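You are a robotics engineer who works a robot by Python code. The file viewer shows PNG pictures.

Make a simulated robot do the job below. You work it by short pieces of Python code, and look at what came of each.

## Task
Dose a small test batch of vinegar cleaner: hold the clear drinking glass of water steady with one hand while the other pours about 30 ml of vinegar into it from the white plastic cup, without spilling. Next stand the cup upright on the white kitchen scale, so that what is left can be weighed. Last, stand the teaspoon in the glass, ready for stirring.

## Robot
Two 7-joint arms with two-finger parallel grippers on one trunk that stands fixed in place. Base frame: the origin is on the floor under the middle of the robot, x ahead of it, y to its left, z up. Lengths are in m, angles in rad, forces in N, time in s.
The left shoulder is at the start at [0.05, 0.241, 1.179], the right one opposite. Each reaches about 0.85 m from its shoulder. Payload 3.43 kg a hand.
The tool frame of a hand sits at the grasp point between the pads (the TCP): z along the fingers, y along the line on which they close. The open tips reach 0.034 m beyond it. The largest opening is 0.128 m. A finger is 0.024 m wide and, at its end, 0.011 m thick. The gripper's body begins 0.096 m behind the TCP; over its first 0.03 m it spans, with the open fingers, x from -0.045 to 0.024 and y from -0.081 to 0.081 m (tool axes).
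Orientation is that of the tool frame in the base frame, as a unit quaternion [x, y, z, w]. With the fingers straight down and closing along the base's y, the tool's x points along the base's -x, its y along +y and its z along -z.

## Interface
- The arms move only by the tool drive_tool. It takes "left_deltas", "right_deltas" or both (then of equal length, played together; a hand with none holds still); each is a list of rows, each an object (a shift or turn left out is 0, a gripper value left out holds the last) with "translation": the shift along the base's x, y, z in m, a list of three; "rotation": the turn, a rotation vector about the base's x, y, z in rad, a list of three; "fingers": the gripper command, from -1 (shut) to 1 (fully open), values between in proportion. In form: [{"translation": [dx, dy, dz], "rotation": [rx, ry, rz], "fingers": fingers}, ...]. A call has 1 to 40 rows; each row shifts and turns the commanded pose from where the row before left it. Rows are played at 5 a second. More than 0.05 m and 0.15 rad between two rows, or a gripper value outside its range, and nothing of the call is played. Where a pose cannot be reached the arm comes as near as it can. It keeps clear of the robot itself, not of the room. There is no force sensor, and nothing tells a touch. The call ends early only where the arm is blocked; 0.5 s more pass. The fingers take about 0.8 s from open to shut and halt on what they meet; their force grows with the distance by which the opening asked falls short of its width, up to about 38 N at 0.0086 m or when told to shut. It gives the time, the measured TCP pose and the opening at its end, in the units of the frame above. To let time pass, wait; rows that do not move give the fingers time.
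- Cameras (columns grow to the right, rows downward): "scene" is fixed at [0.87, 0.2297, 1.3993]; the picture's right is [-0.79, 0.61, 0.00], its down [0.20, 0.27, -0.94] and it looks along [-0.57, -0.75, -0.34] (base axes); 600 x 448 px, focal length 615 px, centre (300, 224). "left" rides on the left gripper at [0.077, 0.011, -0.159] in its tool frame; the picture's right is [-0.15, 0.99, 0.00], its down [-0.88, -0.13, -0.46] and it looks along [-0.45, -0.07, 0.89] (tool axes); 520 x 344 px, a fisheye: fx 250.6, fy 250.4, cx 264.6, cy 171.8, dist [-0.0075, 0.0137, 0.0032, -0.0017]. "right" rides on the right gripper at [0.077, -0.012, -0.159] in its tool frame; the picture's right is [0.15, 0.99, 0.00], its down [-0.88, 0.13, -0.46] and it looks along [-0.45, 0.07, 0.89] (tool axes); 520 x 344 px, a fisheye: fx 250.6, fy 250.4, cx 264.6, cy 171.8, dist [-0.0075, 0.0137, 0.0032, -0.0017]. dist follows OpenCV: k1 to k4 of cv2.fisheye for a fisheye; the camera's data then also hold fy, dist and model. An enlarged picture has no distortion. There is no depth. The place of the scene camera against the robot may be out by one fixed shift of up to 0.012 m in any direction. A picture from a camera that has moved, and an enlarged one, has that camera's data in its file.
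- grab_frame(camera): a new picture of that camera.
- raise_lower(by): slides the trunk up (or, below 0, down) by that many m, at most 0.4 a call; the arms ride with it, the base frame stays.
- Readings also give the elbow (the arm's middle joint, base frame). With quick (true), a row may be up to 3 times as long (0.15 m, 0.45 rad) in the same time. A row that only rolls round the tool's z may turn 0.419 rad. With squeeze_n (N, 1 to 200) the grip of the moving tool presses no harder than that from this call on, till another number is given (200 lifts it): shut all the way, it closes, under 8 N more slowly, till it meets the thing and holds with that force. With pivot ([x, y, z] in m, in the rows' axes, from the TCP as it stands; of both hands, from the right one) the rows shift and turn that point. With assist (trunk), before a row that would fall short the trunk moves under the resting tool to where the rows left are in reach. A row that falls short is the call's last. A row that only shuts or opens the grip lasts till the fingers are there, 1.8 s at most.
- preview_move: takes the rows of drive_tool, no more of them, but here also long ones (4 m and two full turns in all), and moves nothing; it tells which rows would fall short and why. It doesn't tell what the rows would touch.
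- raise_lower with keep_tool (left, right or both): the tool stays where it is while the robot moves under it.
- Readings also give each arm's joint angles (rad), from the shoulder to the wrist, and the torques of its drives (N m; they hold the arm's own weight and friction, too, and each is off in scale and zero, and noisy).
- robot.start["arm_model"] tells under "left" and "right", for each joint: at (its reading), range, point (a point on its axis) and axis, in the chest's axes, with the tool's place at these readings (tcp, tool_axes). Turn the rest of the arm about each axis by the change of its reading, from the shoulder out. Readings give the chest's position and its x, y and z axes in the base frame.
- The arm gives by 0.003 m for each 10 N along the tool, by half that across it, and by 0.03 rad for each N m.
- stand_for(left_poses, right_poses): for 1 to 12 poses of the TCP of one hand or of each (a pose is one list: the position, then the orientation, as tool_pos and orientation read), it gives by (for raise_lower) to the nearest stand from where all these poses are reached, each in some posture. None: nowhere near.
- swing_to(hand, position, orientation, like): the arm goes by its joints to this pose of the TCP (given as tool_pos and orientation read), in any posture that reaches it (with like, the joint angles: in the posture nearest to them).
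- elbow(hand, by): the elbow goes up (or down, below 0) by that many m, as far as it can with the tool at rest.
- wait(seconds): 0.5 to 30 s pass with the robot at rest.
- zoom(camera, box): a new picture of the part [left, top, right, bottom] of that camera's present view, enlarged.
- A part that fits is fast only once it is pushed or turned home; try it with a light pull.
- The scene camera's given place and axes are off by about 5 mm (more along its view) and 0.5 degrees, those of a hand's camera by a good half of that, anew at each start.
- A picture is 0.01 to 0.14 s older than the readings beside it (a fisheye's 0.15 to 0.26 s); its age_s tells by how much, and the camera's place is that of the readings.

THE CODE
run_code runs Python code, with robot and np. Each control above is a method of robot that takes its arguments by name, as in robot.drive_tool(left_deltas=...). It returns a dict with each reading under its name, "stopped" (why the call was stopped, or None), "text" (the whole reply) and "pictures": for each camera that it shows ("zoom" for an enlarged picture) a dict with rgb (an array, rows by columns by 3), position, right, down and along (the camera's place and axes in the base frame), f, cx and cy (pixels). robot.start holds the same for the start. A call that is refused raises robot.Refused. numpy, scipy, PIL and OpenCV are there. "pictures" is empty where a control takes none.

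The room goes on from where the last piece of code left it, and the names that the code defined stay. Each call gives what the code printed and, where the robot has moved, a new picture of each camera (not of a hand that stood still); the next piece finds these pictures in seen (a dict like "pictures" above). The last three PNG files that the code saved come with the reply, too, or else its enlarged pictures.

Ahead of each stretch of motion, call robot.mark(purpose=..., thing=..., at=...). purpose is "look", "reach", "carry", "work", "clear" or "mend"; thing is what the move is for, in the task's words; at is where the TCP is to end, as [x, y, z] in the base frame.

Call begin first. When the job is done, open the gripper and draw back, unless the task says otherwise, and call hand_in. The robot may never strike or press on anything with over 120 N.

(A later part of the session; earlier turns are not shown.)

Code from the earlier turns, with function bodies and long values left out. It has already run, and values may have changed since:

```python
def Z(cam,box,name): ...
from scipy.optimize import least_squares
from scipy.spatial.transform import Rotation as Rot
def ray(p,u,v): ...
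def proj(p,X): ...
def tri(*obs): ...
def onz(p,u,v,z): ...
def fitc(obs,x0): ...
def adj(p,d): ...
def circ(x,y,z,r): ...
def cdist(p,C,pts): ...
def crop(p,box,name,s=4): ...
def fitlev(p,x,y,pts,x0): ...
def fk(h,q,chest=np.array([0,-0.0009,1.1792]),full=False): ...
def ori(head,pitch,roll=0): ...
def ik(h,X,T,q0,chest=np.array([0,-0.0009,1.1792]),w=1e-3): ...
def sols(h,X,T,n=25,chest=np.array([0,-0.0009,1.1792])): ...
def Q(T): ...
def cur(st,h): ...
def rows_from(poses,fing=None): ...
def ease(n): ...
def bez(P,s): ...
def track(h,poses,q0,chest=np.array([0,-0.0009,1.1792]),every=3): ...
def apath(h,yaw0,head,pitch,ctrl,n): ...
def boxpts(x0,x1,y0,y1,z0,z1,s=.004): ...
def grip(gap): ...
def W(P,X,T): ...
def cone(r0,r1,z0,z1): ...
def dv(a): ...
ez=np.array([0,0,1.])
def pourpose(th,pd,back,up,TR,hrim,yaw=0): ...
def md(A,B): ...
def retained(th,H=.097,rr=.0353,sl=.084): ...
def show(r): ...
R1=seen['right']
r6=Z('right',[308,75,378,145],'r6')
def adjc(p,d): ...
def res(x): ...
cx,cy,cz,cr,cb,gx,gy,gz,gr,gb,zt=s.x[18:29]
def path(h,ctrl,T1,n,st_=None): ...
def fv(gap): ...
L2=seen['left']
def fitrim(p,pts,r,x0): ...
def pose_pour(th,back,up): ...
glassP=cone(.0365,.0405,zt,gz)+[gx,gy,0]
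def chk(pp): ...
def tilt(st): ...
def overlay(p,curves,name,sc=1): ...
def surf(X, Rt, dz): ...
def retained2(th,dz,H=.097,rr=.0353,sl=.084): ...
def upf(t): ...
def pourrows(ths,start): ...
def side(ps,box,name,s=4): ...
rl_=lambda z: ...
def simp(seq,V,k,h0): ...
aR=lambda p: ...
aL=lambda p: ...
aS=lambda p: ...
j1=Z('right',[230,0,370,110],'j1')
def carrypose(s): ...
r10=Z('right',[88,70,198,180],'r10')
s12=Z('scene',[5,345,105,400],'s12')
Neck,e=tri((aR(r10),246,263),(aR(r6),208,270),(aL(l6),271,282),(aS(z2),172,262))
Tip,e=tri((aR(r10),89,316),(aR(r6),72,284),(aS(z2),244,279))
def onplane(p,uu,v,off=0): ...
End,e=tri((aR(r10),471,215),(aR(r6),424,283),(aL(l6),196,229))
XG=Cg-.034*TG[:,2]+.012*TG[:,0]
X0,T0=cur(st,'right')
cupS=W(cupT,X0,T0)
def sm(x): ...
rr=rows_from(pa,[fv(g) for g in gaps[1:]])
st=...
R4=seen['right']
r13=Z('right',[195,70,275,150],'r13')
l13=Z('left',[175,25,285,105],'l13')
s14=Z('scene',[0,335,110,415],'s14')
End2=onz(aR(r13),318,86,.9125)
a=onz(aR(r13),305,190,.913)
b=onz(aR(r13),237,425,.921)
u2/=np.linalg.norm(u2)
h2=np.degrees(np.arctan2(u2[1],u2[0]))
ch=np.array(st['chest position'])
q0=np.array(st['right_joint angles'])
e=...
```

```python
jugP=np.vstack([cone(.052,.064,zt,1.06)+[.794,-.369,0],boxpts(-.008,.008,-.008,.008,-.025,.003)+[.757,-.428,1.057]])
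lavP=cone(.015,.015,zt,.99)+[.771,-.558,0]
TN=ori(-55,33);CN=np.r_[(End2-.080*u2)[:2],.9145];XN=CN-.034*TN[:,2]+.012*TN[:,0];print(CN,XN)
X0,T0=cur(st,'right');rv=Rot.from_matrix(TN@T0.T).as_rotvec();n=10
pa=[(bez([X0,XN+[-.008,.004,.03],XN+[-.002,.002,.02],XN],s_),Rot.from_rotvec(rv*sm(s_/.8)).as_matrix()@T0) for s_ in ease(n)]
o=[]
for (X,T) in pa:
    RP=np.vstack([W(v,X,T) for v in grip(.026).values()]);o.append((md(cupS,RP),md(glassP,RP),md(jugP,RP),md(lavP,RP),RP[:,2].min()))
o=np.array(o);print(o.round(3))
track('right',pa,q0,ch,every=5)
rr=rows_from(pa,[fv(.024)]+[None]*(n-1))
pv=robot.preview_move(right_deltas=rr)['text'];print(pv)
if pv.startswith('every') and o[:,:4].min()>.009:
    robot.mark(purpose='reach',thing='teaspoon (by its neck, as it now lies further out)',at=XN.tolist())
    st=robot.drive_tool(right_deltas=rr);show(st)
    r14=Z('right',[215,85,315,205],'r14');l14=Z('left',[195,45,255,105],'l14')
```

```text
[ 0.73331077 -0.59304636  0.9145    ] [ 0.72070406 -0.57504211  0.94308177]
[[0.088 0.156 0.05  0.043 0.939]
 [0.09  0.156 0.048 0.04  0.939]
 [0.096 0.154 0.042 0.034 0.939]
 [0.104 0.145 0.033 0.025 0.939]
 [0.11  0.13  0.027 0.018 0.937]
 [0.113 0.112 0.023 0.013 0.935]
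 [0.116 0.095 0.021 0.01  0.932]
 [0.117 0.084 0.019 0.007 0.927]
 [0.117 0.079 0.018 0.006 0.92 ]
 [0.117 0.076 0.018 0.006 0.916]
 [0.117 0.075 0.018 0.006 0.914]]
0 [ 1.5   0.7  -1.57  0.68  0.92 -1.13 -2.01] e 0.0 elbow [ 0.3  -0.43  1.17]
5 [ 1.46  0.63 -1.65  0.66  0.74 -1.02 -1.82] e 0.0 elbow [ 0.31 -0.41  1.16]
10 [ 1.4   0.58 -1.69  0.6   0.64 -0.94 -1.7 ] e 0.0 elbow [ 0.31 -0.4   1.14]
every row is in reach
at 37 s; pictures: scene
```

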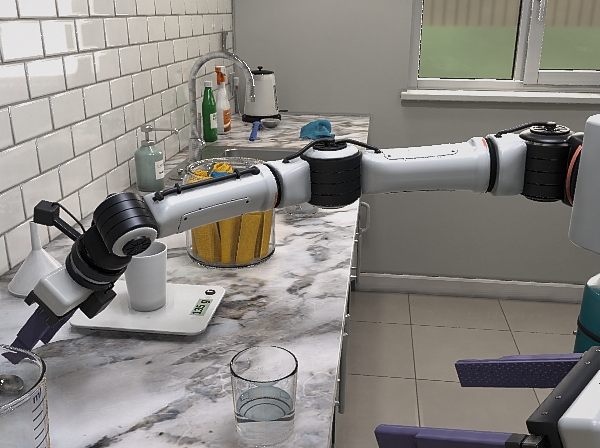

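```python
r15=Z('right',[125,85,225,185],'r15')
print('cap',tri((aR(R4),148.5,108),(aL(l13),83,164)))
for p,pts_ in((aR(r10),[(266,158),(303,169),(340,157)]),(aL(l13),[(105,293),(130,302),(152,288)]),(aR(r6),[(178,166),(225,187),(262,178)])):
    q=least_squares(lambda a:cdist(p,circ(a[0],a[1],.912,a[2]),pts_)*p['f'],[.771,-.558,.014],x_scale=.01);print(q.x.round(4))
```

```text
r15 {'position': [0.6674, -0.535, 1.144], 'right': [-0.7628, -0.6385, 0.1017], 'down': [-0.6415, 0.7276, -0.2432], 'along': [0.0813, -0.2508, -0.9646], 'f': 1050.8, 'cx': 687.2, 'cy': 442.6, 'age_s': 0.189, 'rgb': (520, 520, 3)}
cap (array([ 0.77288998, -0.55832676,  0.99086169]), [0.0014, 0.0014])
[ 0.769  -0.5566  0.0151]
[ 0.7707 -0.5544  0.0167]
[ 0.7672 -0.5578  0.0159]
at 37 s; pictures: r15.png
```

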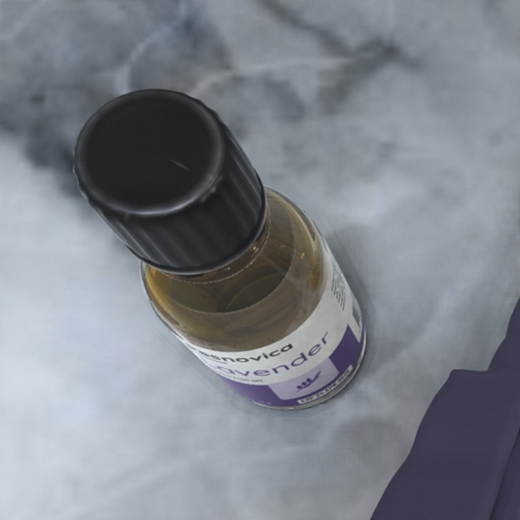

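```python
lavP=np.vstack([cone(.016,.016,zt,.958),cone(.011,.011,.958,.992)])+[.771,-.557,0]
pa=[(bez([X0,XN+[-.014,0,.03],XN+[-.003,.002,.022],XN],s_),Rot.from_rotvec(rv*sm(s_/.8)).as_matrix()@T0) for s_ in ease(11)]
print([md(lavP,np.vstack([W(v,X,T) for v in grip(.042 if i<5 else .019).values()])) for i,(X,T) in enumerate(pa)])
rr=rows_from(pa,[fv(.019)]+[None]*10)
robot.mark(purpose='reach',thing='teaspoon (by its neck, as it now lies further out)',at=XN.tolist())
st=robot.drive_tool(right_deltas=rr[:8]);print(st['right_finger_gap'],st['right_tool_pos'],pa[8][0].round(4))
r14=Z('right',[205,85,325,205],'r14')
X,T=cur(st,'right');overlay(aR(r14),[(np.array([End2-k*u2+[0,0,np.interp(k,[0,.02,.04,.07,.1],[0,-.001,.002,.008,.011])] for k in np.arange(0,.101,.005)]),(255,0,0))],'o1',2)
```

```text
[0.0372, 0.0357, 0.0314, 0.0249, 0.0184, 0.0229, 0.0179, 0.0139, 0.011, 0.0096, 0.0092, 0.0091]
0.0185 [0.7178, -0.5744, 0.9552] [ 0.718  -0.5743  0.9545]
r14 {'position': [0.675, -0.4907, 1.1051], 'right': [-0.7659, -0.6319, 0.1187], 'down': [-0.5976, 0.6314, -0.4942], 'along': [0.2374, -0.4494, -0.8612], 'f': 1019.9, 'cx': 258.0, 'cy': 378.6, 'age_s': 0.213, 'rgb': (520, 520, 3)}
at 39 s; pictures: scene, right, r14.png, o1.png
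```

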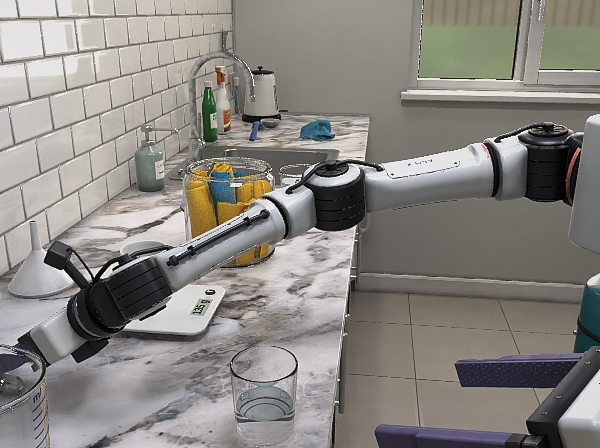

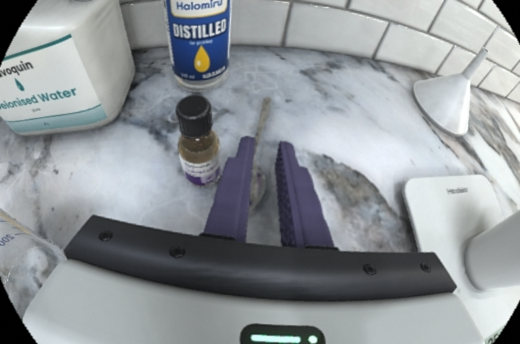

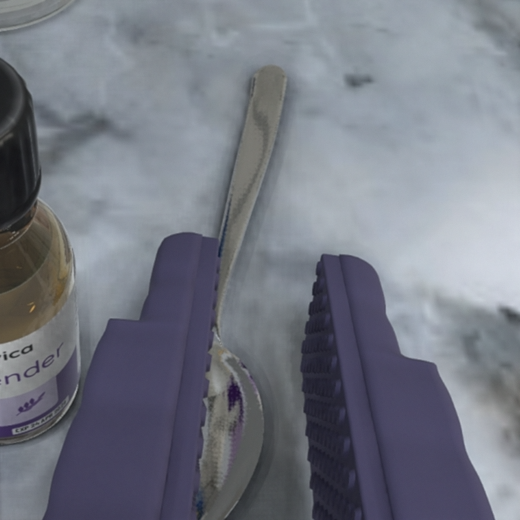

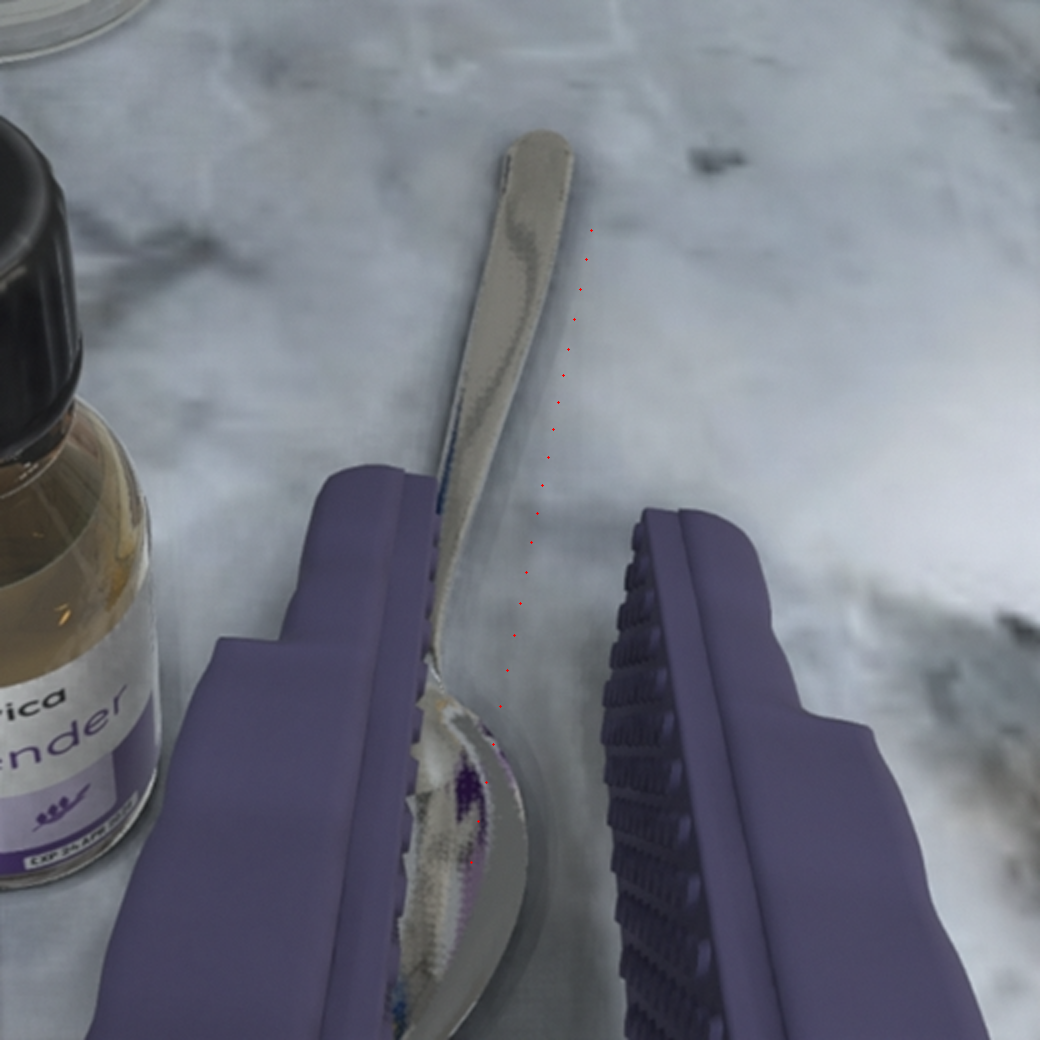

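```python
r16=Z('right',[205,85,325,205],'r16');l14=Z('left',[195,45,255,105],'l14')
hz=lambda k:np.interp(k,[0,.02,.04,.07,.1],[0,-.001,.002,.008,.011])
overlay(aR(r16),[(np.array([End2-k*u2+[0,0,hz(k)] for k in np.arange(0,.101,.005)]),(255,0,0))],'o1',2)
```

```text
r16 {'position': [0.675, -0.4907, 1.1051], 'right': [-0.7659, -0.6319, 0.1187], 'down': [-0.5976, 0.6314, -0.4942], 'along': [0.2374, -0.4494, -0.8612], 'f': 1019.9, 'cx': 258.0, 'cy': 378.6, 'age_s': 0.213, 'rgb': (520, 520, 3)}
l14 {'position': [0.4541, 0.0696, 1.2144], 'right': [-0.9848, -0.1154, -0.1303], 'down': [-0.0102, 0.7854, -0.6189], 'along': [0.1738, -0.6081, -0.7746], 'f': 1742.2, 'cx': 567.4, 'cy': 996.7, 'age_s': 0.223, 'rgb': (520, 520, 3)}
at 39 s; pictures: r16.png, l14.png, o1.png
```

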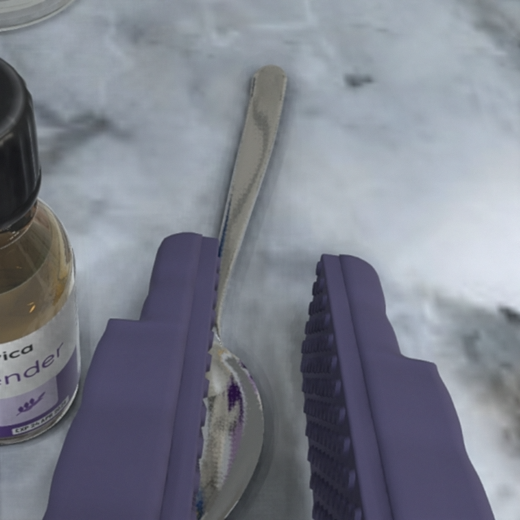

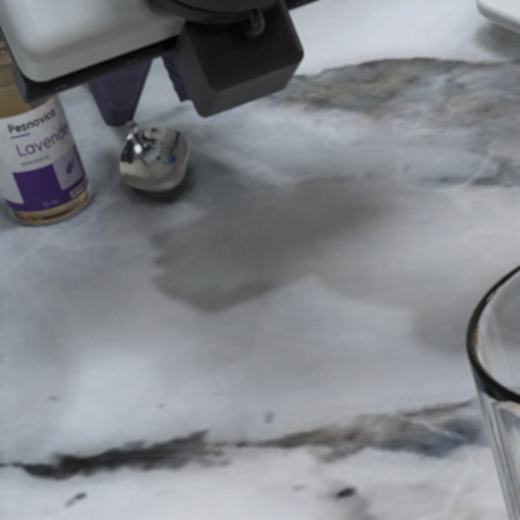

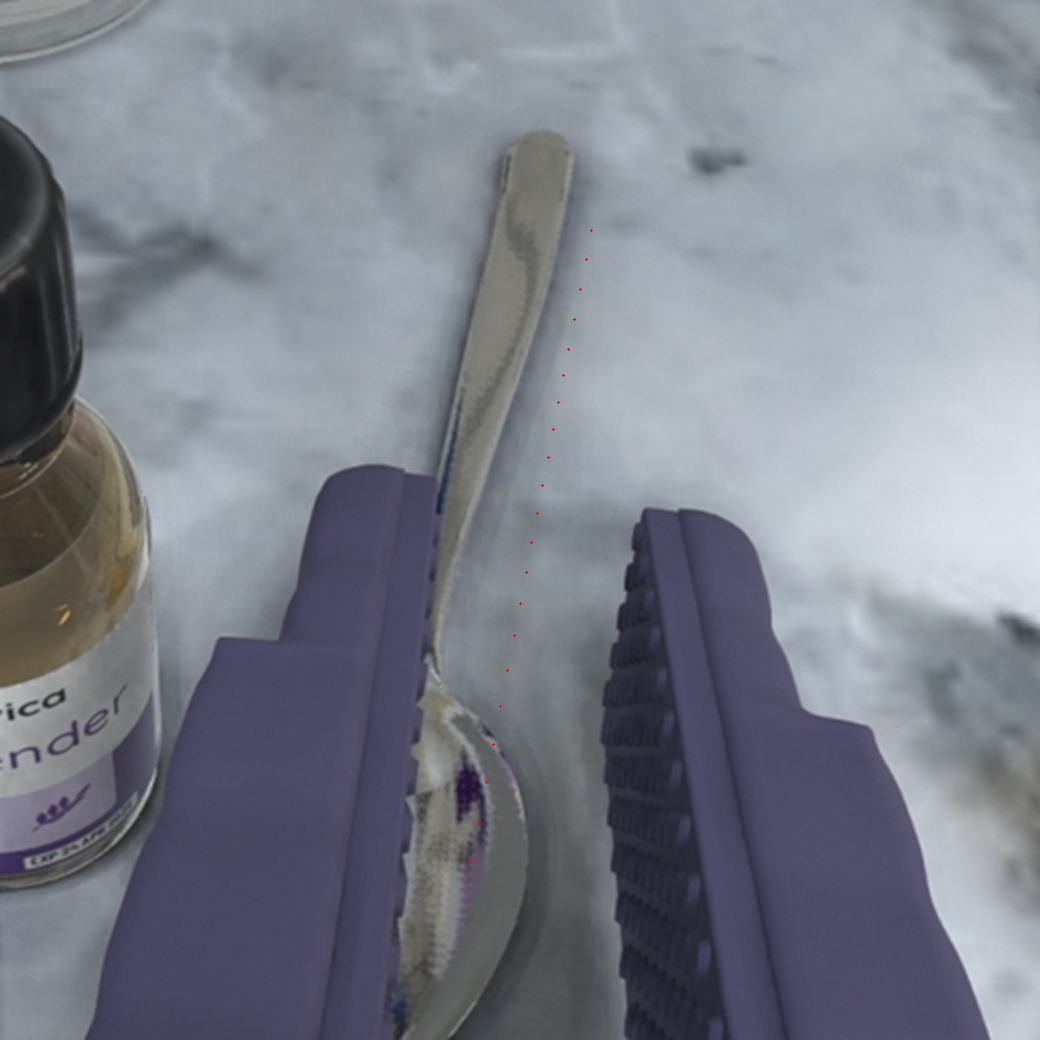

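```python
print('speck',onz(aR(r13),421,15,.91).round(4),onz(aR(r16),358,80,.91).round(4))
End3=onz(aR(r16),272,65,.9125);Neck3,e=tri((aR(r16),215,340),(aL(l14),133,126));print('end',End3.round(4),'neck',Neck3.round(4),e,onz(aR(r16),215,340,.9235).round(4))
Neck3=onz(aR(r16),215,340,.9235);u3=(End3-Neck3)*[1,1,0];print(np.linalg.norm(u3));u3/=np.linalg.norm(u3);print(np.degrees(np.arctan2(u3[1],u3[0])))
q=least_squares(lambda a:cdist(aL(l14),circ(a[0],a[1],.912,.016),[(12,213),(48,225),(88,205)])*1700,[.771,-.558],x_scale=.01);print('lav',q.x.round(4))
X,T=cur(st,'right');print('corner now',(X+.034*T[:,2]-.012*T[:,0]).round(4),'neck in tool',((Neck3-X)@T).round(4),'lav in tool',((np.array([.771,-.557,.94])-X)@T).round(4))
print('finger tips px',proj(aR(r16),W(np.array([[.012,-.00925,.034],[.012,.00925,.034]]),X,T)).round(1))
print('bottle edge in tool y',[((onz(aR(r16),uu,v,z)-X)@T).round(4) for uu,v,z in[(79,380,.912),(76,260,.95)]])
```

```text
speck [ 0.7713 -0.688   0.91  ] [ 0.7712 -0.6869  0.91  ]
end [ 0.7896 -0.6716  0.9125] neck [ 0.7414 -0.5898  0.922 ] [0.0008, 0.0008] [ 0.7401 -0.5893  0.9235]
0.09605182494224587
-58.96518409460716
lav [ 0.7681 -0.5523]
corner now [ 0.7305 -0.5924  0.9267] neck in tool [-0.0132 -0.0097  0.0382] lav in tool [-0.0042 -0.0535  0.0219]
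finger tips px [[232.8 233.7]
 [325.8 246.9]]
bottle edge in tool y [array([-0.0269, -0.0373,  0.0383]), array([ 0.0071, -0.0375,  0.0209])]
at 39 s; pictures: none, as the robot has not moved
```

```python
st=robot.wait(seconds=0.6)
r17=Z('right',[205,85,325,205],'r17')
print(np.abs(r17['rgb'].astype(float)-r16['rgb']).mean())
ch=np.array(st['chest position']);q0=np.array(st['right_joint angles']);print(ch,q0)
for hd,p_ in((-55,30),(-49,30),(-49,27),(-45,30)):
    T=ori(hd,p_);C=np.r_[(Neck3+.012*u3)[:2],.917];X=C-.034*T[:,2]+.012*T[:,0]
    q,e=ik('right',X,T,q0,ch,1e-4);RP=np.vstack([W(v,X,T) for v in grip(.016).values()])
    print(hd,p_,X.round(4),'elbow angle',q[3].round(2),'short',round(e,4),'lav',md(lavP,RP),'jug',md(jugP,RP))
```

```text
r17 {'position': [0.6751, -0.4906, 1.1051], 'right': [-0.7651, -0.6328, 0.1188], 'down': [-0.5987, 0.6313, -0.493], 'along': [0.237, -0.4483, -0.8619], 'f': 1019.9, 'cx': 258.0, 'cy': 378.6, 'age_s': 0.215, 'rgb': (520, 520, 3)}
6.118830128205128
[-6.000e-04  1.000e-04  1.186e+00] [ 1.422  0.621 -1.679  0.67   0.627 -0.981 -1.695]
-55 30 [ 0.7328 -0.5803  0.9444] elbow angle 0.43 short 0.0 lav 0.0037 jug 0.011
-49 30 [ 0.7309 -0.5819  0.9444] elbow angle 0.64 short 0.0 lav 0.0056 jug 0.0244
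-49 27 [ 0.73   -0.5808  0.9431] elbow angle 0.69 short 0.0 lav 0.0056 jug 0.0244
-45 30 [ 0.7297 -0.583   0.9444] elbow angle 0.73 short 0.0 lav 0.0066 jug 0.0326
at 40 s; pictures: scene, r17.png
```

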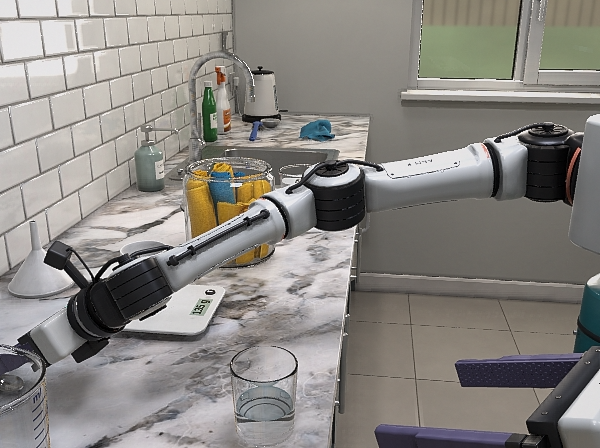

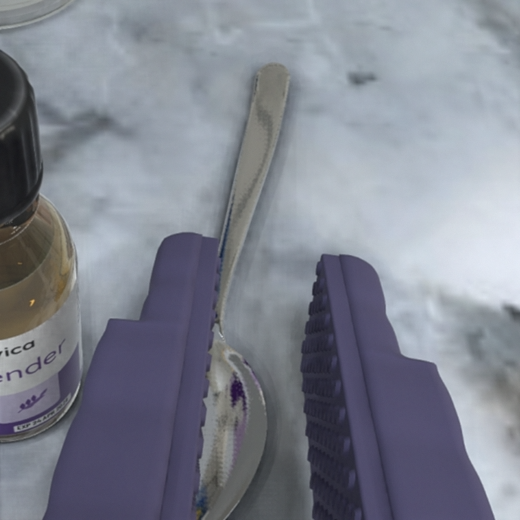

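```python
Neck3=onz(aR(r17),218,335,.9235);End3=onz(aR(r17),275,63,.9125);u3=(End3-Neck3)*[1,1,0];u3/=np.linalg.norm(u3);print(Neck3,End3)
TN=ori(-48,30);CN=np.r_[(Neck3+.013*u3)[:2],.917]+.0035*TN[:,1];XN=CN-.034*TN[:,2]+.012*TN[:,0];print(CN,XN,TN[:,1])
X0,T0=cur(st,'right');rv=Rot.from_matrix(TN@T0.T).as_rotvec()
pa=[(bez([X0,XN+[-.002,.001,.016],XN+[0,0,.014],XN],s_),Rot.from_rotvec(rv*sm(s_/.65)).as_matrix()@T0) for s_ in ease(7)]
print([md(lavP,np.vstack([W(v,X,T) for v in grip(.0185).values()])) for i,(X,T) in enumerate(pa)])
rr=rows_from(pa);pv=robot.preview_move(right_deltas=rr)['text'];print(pv)
if pv.startswith('every'):
    robot.mark(purpose='reach',thing='teaspoon (by its neck, as it now lies further out)',at=XN.tolist())
    st=robot.drive_tool(right_deltas=rr);show(st)
    r18=Z('right',[205,85,325,205],'r18');l15=Z('left',[185,45,245,105],'l15')
```

```text
[ 0.7404135  -0.59021625  0.9235    ] [ 0.78945115 -0.67207131  0.9125    ]
[ 0.74449338 -0.60371015  0.917     ] [ 0.72880571 -0.58628722  0.9443923 ] [-0.74314483 -0.66913061  0.        ]
[0.0112, 0.0109, 0.0102, 0.0094, 0.009, 0.0088, 0.0087, 0.0087]
every row is in reach
stopped None
time_s 41.7
left_tool_pos [0.4846, -0.0407, 1.0787]
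left_orientation [0.644, -0.537, 0.417, 0.351]
left_finger_gap 0.12
left_joint angles [1.618, 0.721, -1.665, 1.834, -0.915, 0.443, -0.705]
right_tool_pos [0.7307, -0.5865, 0.9455]
right_orientation [0.791, -0.352, 0.456, 0.207]
right_finger_gap 0.0185
right_joint angles [1.386, 0.648, -1.689, 0.649, 0.572, -0.819, -1.716]
right_elbow [0.303, -0.4091, 1.1367]
chest position [-0.0006, 0.0001, 1.186]
r18 {'position': [0.6745, -0.5022, 1.0907], 'right': [-0.6886, -0.7125, 0.1351], 'down': [-0.6561, 0.5328, -0.5345], 'along': [0.3089, -0.4566, -0.8343], 'f': 1019.9, 'cx': 258.0, 'cy': 378.6, 'age_s': 0.214, 'rgb': (520, 520, 3)}
l15 {'position': [0.4542, 0.0697, 1.2143], 'right': [-0.9848, -0.1154, -0.1303], 'down': [-0.0102, 0.7854, -0.6189], 'along': [0.1738, -0.6081, -0.7745], 'f': 1715.5, 'cx': 639.6, 'cy': 990.3, 'age_s': 0.224, 'rgb': (520, 520, 3)}
at 42 s; pictures: scene, right, r18.png, l15.png
```

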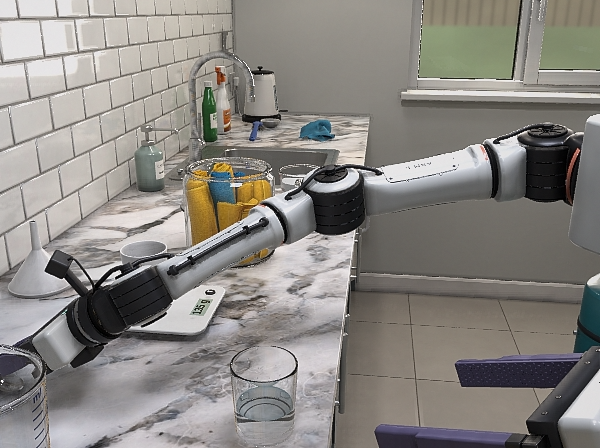

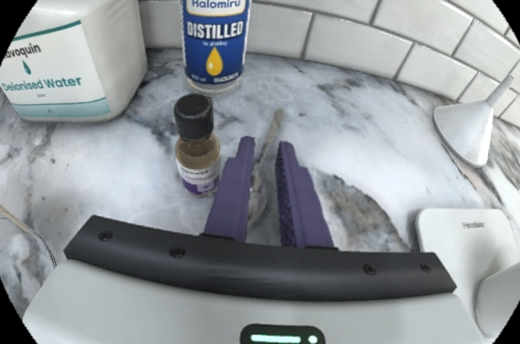

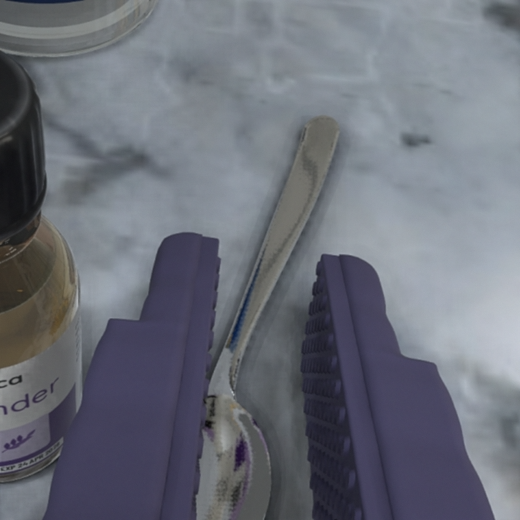

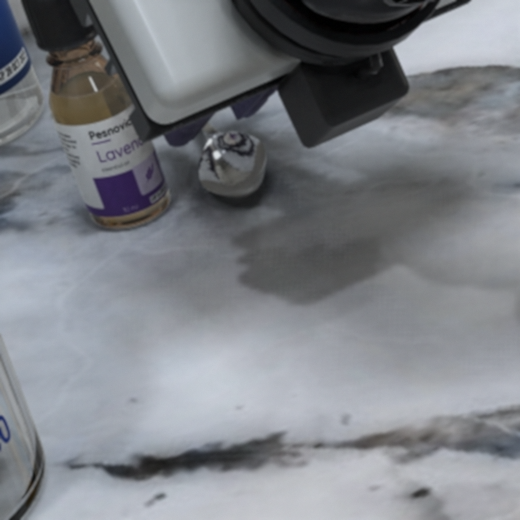

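```python
st=robot.drive_tool(right_deltas=[{'translation':[0,0,-.0015]},{'fingers':-1}],squeeze_n=30);show(st)
r19=Z('right',[205,85,325,205],'r19');l16=Z('left',[185,45,245,105],'l16')
```

```text
stopped None
time_s 42.7
left_tool_pos [0.4846, -0.0407, 1.0787]
left_orientation [0.644, -0.537, 0.417, 0.351]
left_finger_gap 0.12
left_joint angles [1.618, 0.721, -1.665, 1.834, -0.915, 0.443, -0.705]
right_tool_pos [0.7301, -0.587, 0.9434]
right_orientation [0.791, -0.348, 0.459, 0.206]
right_finger_gap 0.0047
right_joint angles [1.382, 0.656, -1.691, 0.66, 0.567, -0.81, -1.712]
right_elbow [0.3048, -0.4147, 1.133]
chest position [-0.0006, 0.0001, 1.186]
r19 {'position': [0.6717, -0.5027, 1.0884], 'right': [-0.6833, -0.7177, 0.134], 'down': [-0.6579, 0.5258, -0.5392], 'along': [0.3166, -0.4566, -0.8315], 'f': 1019.9, 'cx': 258.0, 'cy': 378.6, 'age_s': 0.201, 'rgb': (520, 520, 3)}
l16 {'position': [0.4541, 0.0697, 1.2143], 'right': [-0.9848, -0.1154, -0.1302], 'down': [-0.0102, 0.7853, -0.619], 'along': [0.1737, -0.6082, -0.7745], 'f': 1715.5, 'cx': 639.6, 'cy': 990.3, 'age_s': 0.211, 'rgb': (520, 520, 3)}
at 43 s; pictures: scene, right, r19.png, l16.png
```

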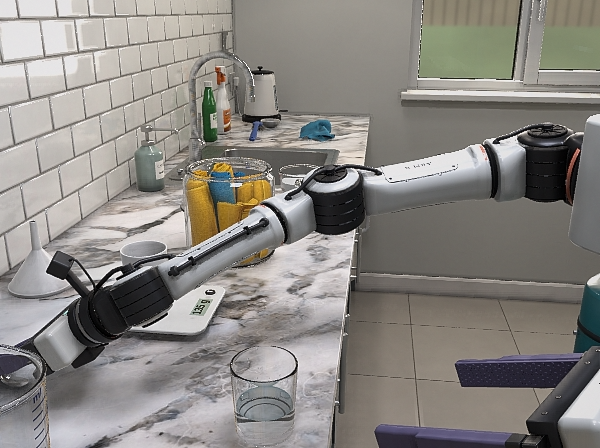

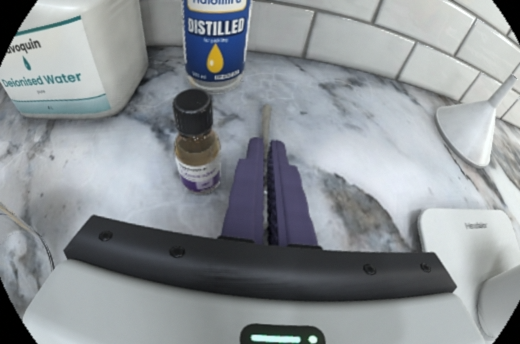

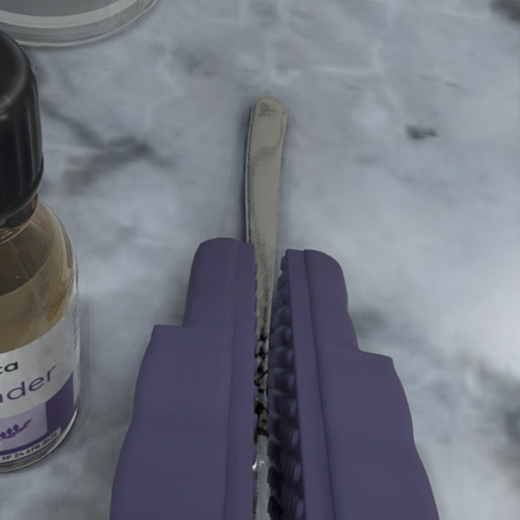

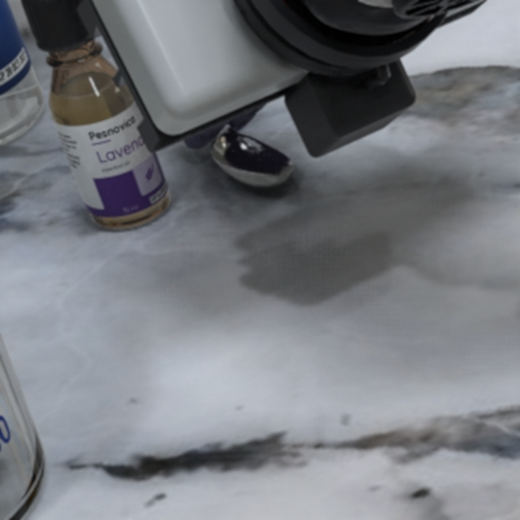

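```python
X0,T0=cur(st,'right');ch=np.array(st['chest position']);q0=np.array(st['right_joint angles'])
EndN=onz(aR(r19),269,96,.9125);print('end in tool',((EndN-X0)@T0).round(4),'dist from corner',np.linalg.norm((EndN-(X0+.034*T0[:,2]-.012*T0[:,0]))[:2]))
hN=np.degrees(np.arctan2(T0[1,2],T0[0,2]));print(hN)
spN=(np.array([EndN-k*dv(hN)+w*T0[:,1]+[0,0,hz(k)] for k in np.arange(0,.145,.005) for w in((-.005,.005) if k<.1 else(-.016,.016))])-X0)@T0
XD=np.array([.556,-.487,X0[2]+.0003]);yw=np.radians(-20-hN);n=18
pa=[(bez([X0,X0+[-.03,.012,.035],XD+[.02,-.02,.04],XD+[0,0,.02],XD],s_),Rot.from_rotvec(ez*yw*sm((s_-.2)/.65)).as_matrix()@T0) for s_ in ease(n)]
scaleP=W(boxpts(-.108,.108,-.084,.084,0,.021),np.array([.489,-.658,.91]),Rot.from_rotvec(ez*np.radians(-44.4)).as_matrix())
o=[]
for X,T in pa:
    RP=np.vstack([W(v,X,T) for v in grip(.005).values()]+[W(spN,X,T),W(boxpts(-.08,-.04,-.02,.02,-.17,-.125),X,T)]);o.append((md(cupS,RP),md(glassP,RP),md(jugP,RP),md(lavP,RP),md(scaleP,RP)))
o=np.array(o);print(o.round(3)[::2]);track('right',pa,q0,ch,every=6)
rr=rows_from(pa);pv=robot.preview_move(right_deltas=rr)['text'];print(pv)
if pv.startswith('every') and o.min()>.008:
    robot.mark(purpose='carry',thing='teaspoon, nearer, to take it anew by the end of its handle',at=XD.tolist())
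    st=robot.drive_tool(right_deltas=rr);show(st)
    r20=Z('right',[205,85,325,205],'r20');s15=Z('scene',[90,290,250,410],'s15')
```

```text
end in tool [ 0.0249 -0.002   0.1065] dist from corner 0.08131729241383498
-47.91769312188687
[[0.104 0.071 0.03  0.015 0.064]
 [0.102 0.07  0.032 0.017 0.064]
 [0.096 0.065 0.042 0.028 0.064]
 [0.086 0.054 0.072 0.051 0.06 ]
 [0.079 0.037 0.114 0.053 0.052]
 [0.078 0.02  0.158 0.067 0.048]
 [0.08  0.037 0.15  0.088 0.044]
 [0.086 0.04  0.147 0.102 0.039]
 [0.089 0.038 0.148 0.105 0.035]
 [0.09  0.038 0.148 0.105 0.034]]
0 [ 1.38  0.66 -1.69  0.66  0.56 -0.81 -1.71] e 0.0 elbow [ 0.3  -0.41  1.14]
6 [ 1.45  0.94 -1.71  1.26  0.46 -1.08 -1.56] e 0.0 elbow [ 0.25 -0.48  1.16]
12 [ 1.43  1.39 -1.76  1.88  0.3  -0.86 -1.62] e 0.0 elbow [ 0.12 -0.54  1.17]
18 [ 1.38  1.42 -1.78  1.93  0.2  -0.82 -1.55] e 0.0 elbow [ 0.11 -0.54  1.17]
every row is in reach
stopped None
time_s 46.6
left_tool_pos [0.4846, -0.0407, 1.0787]
left_orientation [0.643, -0.538, 0.417, 0.351]
left_finger_gap 0.12
left_joint angles [1.618, 0.721, -1.665, 1.834, -0.915, 0.443, -0.705]
right_tool_pos [0.5569, -0.486, 0.9436]
right_orientation [0.853, -0.15, 0.492, 0.09]
right_finger_gap 0.0047
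right_joint angles [1.384, 1.417, -1.778, 1.93, 0.22, -0.827, -1.562]
right_elbow [0.113, -0.5436, 1.167]
chest position [-0.0005, 0.0001, 1.1859]
r20 {'position': [0.4662, -0.4393, 1.0901], 'right': [-0.2707, -0.9537, 0.1306], 'down': [-0.8296, 0.1623, -0.5342], 'along': [0.4884, -0.253, -0.8352], 'f': 1019.9, 'cx': 258.0, 'cy': 378.6, 'age_s': 0.214, 'rgb': (520, 520, 3)}
s15 {'position': [0.87, 0.2297, 1.3993], 'right': [-0.7932, 0.6089, 0.0], 'down': [0.2042, 0.2661, -0.9421], 'along': [-0.5736, -0.7473, -0.3354], 'f': 2297.6, 'cx': 785.3, 'cy': -246.4, 'age_s': 0.034, 'rgb': (448, 600, 3)}
at 47 s; pictures: scene, right, r20.png, s15.png
```

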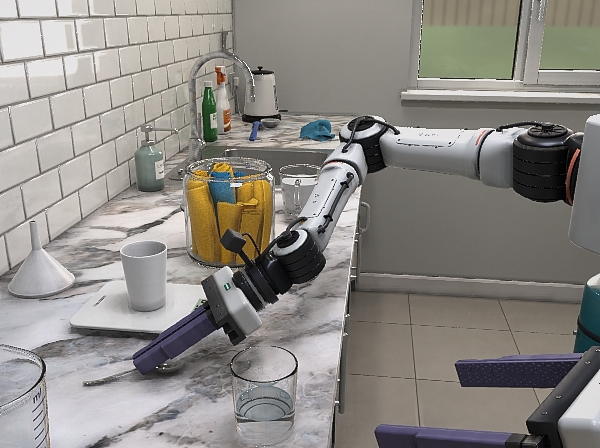

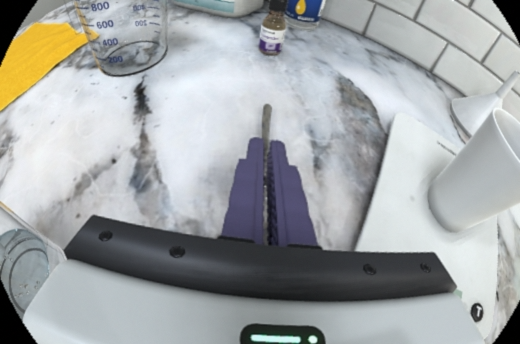

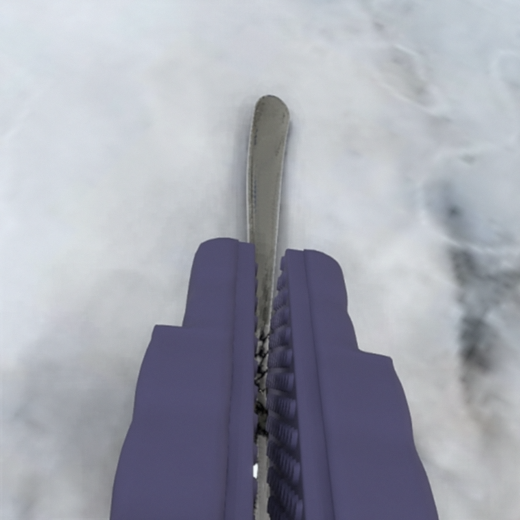

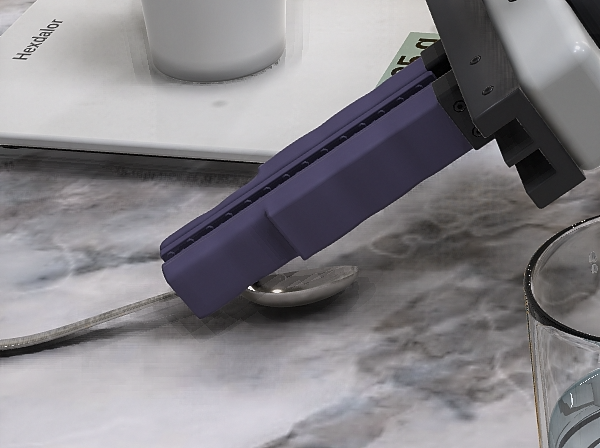

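```python
X0,T0=cur(st,'right');ch=np.array(st['chest position']);q0=np.array(st['right_joint angles'])
End4=onz(aR(r20),270,95,.9125)+.002*T0[:,1];print(End4);u4=dv(-20)
for p_ in(72,76,80):
    T=ori(-20,p_);C=np.r_[(End4-.024*u4)[:2],.9105];X=C-.034*T[:,2]+.012*T[:,0]
    q,e=ik('right',X,T,q0,ch,1e-4);print(p_,X.round(4),q.round(2),round(e,4))
TG=ori(-20,76);Cg=np.r_[(End4-.024*u4)[:2],.9105];XG=Cg-.034*TG[:,2]+.012*TG[:,0];XH=XG+[0,0,.009]
C0=X0+.034*T0[:,2]-.012*T0[:,0];rv=Rot.from_matrix(TG@T0.T).as_rotvec();pa=[]
for s_ in ease(13):
    T=Rot.from_rotvec(rv*s_).as_matrix()@T0;C=bez([C0,C0+.015*u4+[0,0,.014],Cg+[0,0,.02],Cg+[0,0,.009]],s_);pa.append((C-.034*T[:,2]+.012*T[:,0],T))
o=[]
for X,T in pa:
    RP=np.vstack([W(v,X,T) for v in grip(.026).values()]);o.append((md(cupS,RP),md(glassP,RP),md(jugP,RP),md(lavP,RP),md(scaleP,RP),RP[:,2].min()))
o=np.array(o);print(o.min(0))
rr=rows_from(pa);pv=robot.preview_move(right_deltas=rr+[{'translation':[0,0,-.009]}])['text'];print(pv)
if pv.startswith('every') and o.min()>.015:
    robot.mark(purpose='reach',thing='teaspoon, by the end of its handle',at=XG.tolist())
    st=robot.drive_tool(right_deltas=[{'fingers':fv(.026)}]+rr);show(st)
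    r21=Z('right',[205,105,325,255],'r21');s16=Z('scene',[60,330,190,420],'s16')
```

```text
[ 0.65542827 -0.52253175  0.91251188]
72 [ 0.6337 -0.5146  0.9465] [ 1.44  0.86 -1.33  0.85  1.31 -1.32 -2.81] 0.0
76 [ 0.6361 -0.5155  0.9464] [ 1.44  0.75 -1.26  0.65  1.28 -1.39 -2.91] 0.0
80 [ 0.6384 -0.5163  0.9461] [ 1.56  0.66 -1.6   0.44  1.57 -1.37 -3.  ] 0.0045
[0.0676     0.0365     0.0771     0.1052     0.0348     0.91606466]
every row is in reach
stopped None
time_s 50.5
left_tool_pos [0.4846, -0.0406, 1.0788]
left_orientation [0.643, -0.538, 0.417, 0.351]
left_finger_gap 0.12
left_joint angles [1.607, 0.721, -1.667, 1.833, -0.918, 0.436, -0.714]
right_tool_pos [0.6354, -0.517, 0.9566]
right_orientation [0.977, -0.172, 0.123, 0.021]
right_finger_gap 0.0256
right_joint angles [1.581, 0.78, -1.635, 0.674, 1.562, -1.299, -2.892]
right_elbow [0.2834, -0.4448, 1.1927]
chest position [-0.0, -0.0005, 1.1916]
r21 {'position': [0.6724, -0.5171, 1.1283], 'right': [-0.2046, -0.9783, 0.0338], 'down': [-0.9522, 0.207, 0.225], 'along': [-0.2271, 0.0139, -0.9738], 'f': 823.4, 'cx': 258.3, 'cy': 229.4, 'age_s': 0.195, 'rgb': (520, 520, 3)}
s16 {'position': [0.87, 0.2297, 1.3993], 'right': [-0.7932, 0.6089, 0.0], 'down': [0.2042, 0.2661, -0.9421], 'along': [-0.5736, -0.7473, -0.3354], 'f': 2840.5, 'cx': 1107.7, 'cy': -472.9, 'age_s': 0.014, 'rgb': (448, 600, 3)}
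at 51 s; pictures: scene, right, r21.png, s16.png
```

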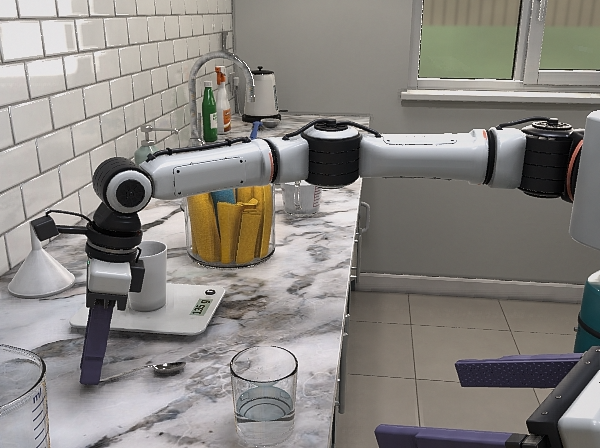

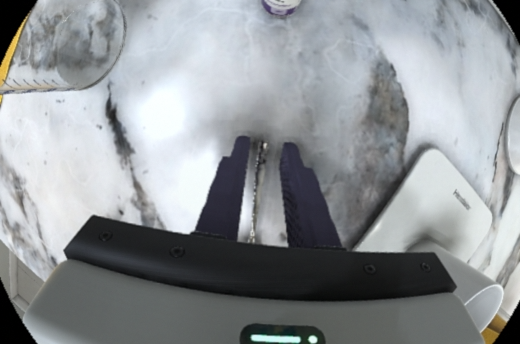

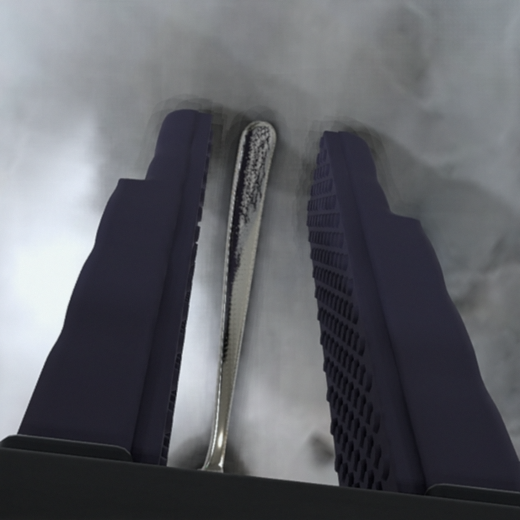

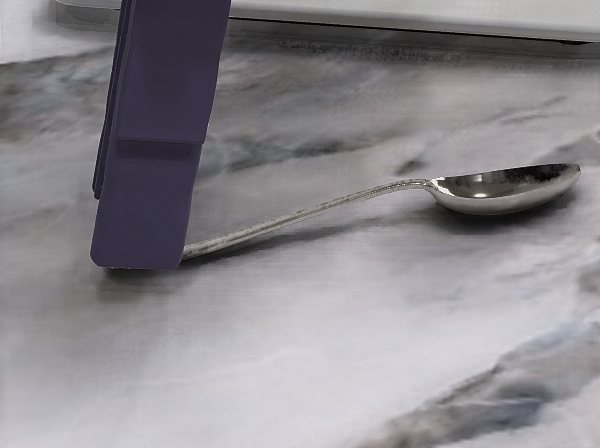

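```python
X0,T0=cur(st,'right');C0=X0+.034*T0[:,2]-.012*T0[:,0]
End5=onz(aR(r21),262,121,.9125);Neck5=onz(aR(r21),214,465,.9235);print('corner',C0.round(4),'end',End5.round(4),'neck',Neck5.round(4),'end beyond corner',((End5-C0)@u4).round(4),'lateral',((End5-C0)@T0[:,1]).round(4),((Neck5-C0)@T0[:,1]).round(4))
print('scene tip',onz(aS(s16),580,166,.923).round(4),'neck',onz(aS(s16),430,183,.9235).round(4))
sh=np.clip((End5-C0)@u4-.026,-.005,.005)*u4-.0008*T0[:,1];dz=.9102-C0[2];print(sh,dz,st['right_joint torques'])
st=robot.drive_tool(right_deltas=[{'translation':(sh*.6+[0,0,dz*.45]).tolist()},{'translation':(sh*.4+[0,0,dz*.35]).tolist(),'fingers':fv(.02)},{'translation':[0,0,dz*.2]}]);print(st['right_tool_pos'],st['right_joint torques'])
s17=Z('scene',[60,355,140,415],'s17')
```

```text
corner [ 0.6324 -0.5159  0.9207] end [ 0.6533 -0.5215  0.9125] neck [ 0.5666 -0.4898  0.9235] end beyond corner 0.0216 lateral -0.0019 -0.002
scene tip [ 0.5237 -0.4698  0.923 ] neck [ 0.5648 -0.4882  0.9235]
[-3.87035546e-03  2.26003550e-03  1.02272420e-06] -0.010487361693656938 [15.6, -0.83, 5.13, -0.12, 0.09, 0.37, -0.06]
[0.6307, -0.5144, 0.9461] [14.97, -0.24, 4.57, 0.02, 0.15, 0.06, -0.01]
s17 {'position': [0.87, 0.2297, 1.3993], 'right': [-0.7932, 0.6089, 0.0], 'down': [0.2042, 0.2661, -0.9421], 'along': [-0.5736, -0.7473, -0.3354], 'f': 4595.2, 'cx': 1793.3, 'cy': -978.1, 'age_s': 0.018, 'rgb': (448, 600, 3)}
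at 52 s; pictures: scene, right, s17.png
```

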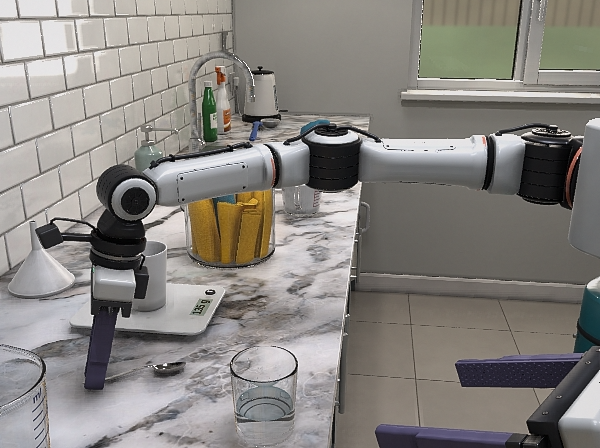

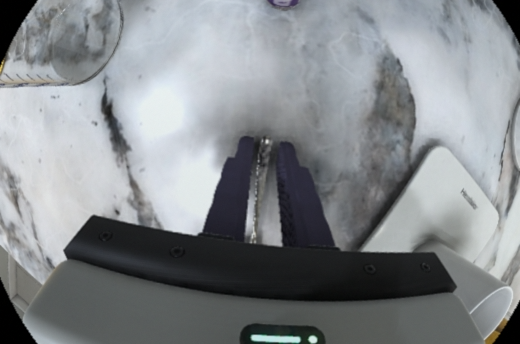

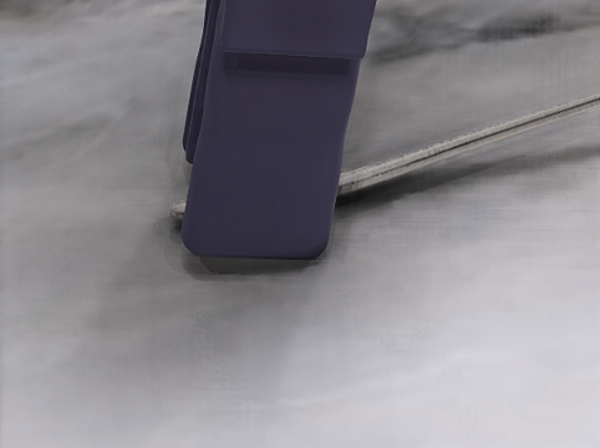

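```python
st=robot.drive_tool(right_deltas=[{'translation':[0,0,-.0007]},{'fingers':-1}],squeeze_n=35);show(st);print(st['right_joint torques'])
r22=Z('right',[225,115,305,215],'r22');s18=Z('scene',[70,335,200,425],'s18')
```

```text
stopped None
time_s 52.5
left_tool_pos [0.4837, -0.0394, 1.0792]
left_orientation [0.644, -0.538, 0.417, 0.35]
left_finger_gap 0.12
left_joint angles [1.628, 0.721, -1.663, 1.834, -0.913, 0.449, -0.696]
right_tool_pos [0.6304, -0.5136, 0.9486]
right_orientation [0.977, -0.172, 0.123, 0.02]
right_finger_gap 0.0018
right_joint angles [1.599, 0.805, -1.663, 0.726, 1.574, -1.297, -2.864]
right_elbow [0.278, -0.4538, 1.1867]
chest position [-0.0015, -0.0001, 1.1815]
[12.39, -0.29, 3.65, 0.08, 0.09, 0.12, -0.04]
r22 {'position': [0.6678, -0.515, 1.1223], 'right': [-0.2056, -0.9781, 0.0339], 'down': [-0.9521, 0.2079, 0.2241], 'along': [-0.2263, 0.0139, -0.974], 'f': 1272.0, 'cx': 257.9, 'cy': 296.2, 'age_s': 0.201, 'rgb': (520, 520, 3)}
s18 {'position': [0.87, 0.2297, 1.3993], 'right': [-0.7932, 0.6089, 0.0], 'down': [0.2042, 0.2661, -0.9421], 'along': [-0.5736, -0.7473, -0.3354], 'f': 2840.5, 'cx': 1061.5, 'cy': -496.0, 'age_s': 0.021, 'rgb': (448, 600, 3)}
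at 53 s; pictures: scene, right, r22.png, s18.png
```

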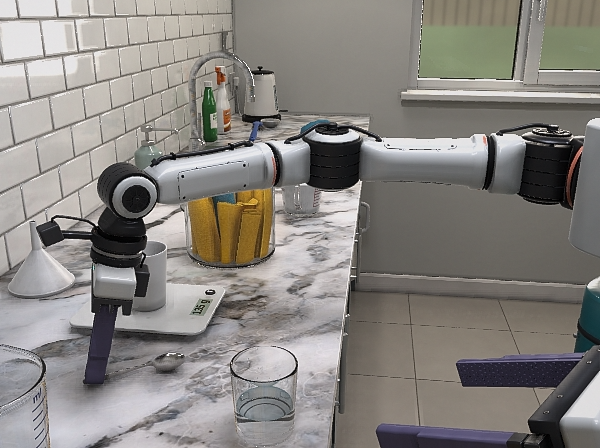

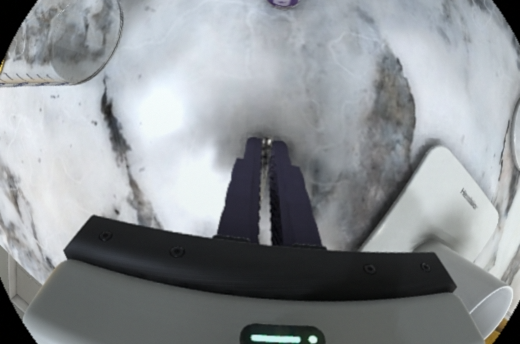

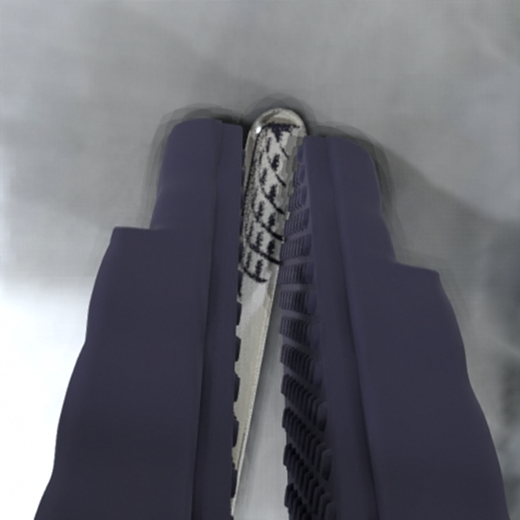

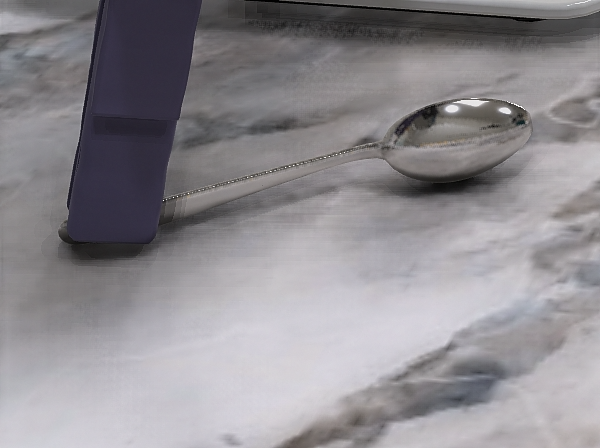

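```python
st=robot.wait(seconds=.5);show(st);print(st['right_joint torques'])
r22=Z('right',[235,120,295,180],'r22');s18=Z('scene',[80,335,190,410],'s18');l17=Z('left',[225,50,285,110],'l17')
```

```text
stopped None
time_s 53.0
left_tool_pos [0.4838, -0.0395, 1.079]
left_orientation [0.644, -0.538, 0.417, 0.35]
left_finger_gap 0.12
left_joint angles [1.628, 0.721, -1.663, 1.834, -0.913, 0.449, -0.696]
right_tool_pos [0.6304, -0.5136, 0.9486]
right_orientation [0.977, -0.172, 0.123, 0.02]
right_finger_gap 0.002
right_joint angles [1.599, 0.805, -1.663, 0.728, 1.574, -1.297, -2.862]
right_elbow [0.278, -0.4538, 1.1867]
chest position [-0.0014, -0.0003, 1.1814]
[12.1, -0.42, 3.65, -0.11, 0.07, 0.13, -0.06]
r22 {'position': [0.6677, -0.5153, 1.1223], 'right': [-0.2061, -0.978, 0.0322], 'down': [-0.9522, 0.208, 0.2237], 'along': [-0.2255, 0.0155, -0.9741], 'f': 1939.8, 'cx': 256.8, 'cy': 432.3, 'age_s': 0.213, 'rgb': (520, 520, 3)}
s18 {'position': [0.87, 0.2297, 1.3993], 'right': [-0.7932, 0.6089, 0.0], 'down': [0.2042, 0.2661, -0.9421], 'along': [-0.5736, -0.7473, -0.3354], 'f': 3356.9, 'cx': 1200.0, 'cy': -586.0, 'age_s': 0.033, 'rgb': (448, 600, 3)}
l17 {'position': [0.4531, 0.0701, 1.2135], 'right': [-0.9848, -0.1156, -0.13], 'down': [-0.0102, 0.7846, -0.62], 'along': [0.1736, -0.6092, -0.7738], 'f': 1840.8, 'cx': 338.1, 'cy': 983.8, 'age_s': 0.223, 'rgb': (520, 520, 3)}
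at 53 s; pictures: scene, r22.png, s18.png, l17.png
```

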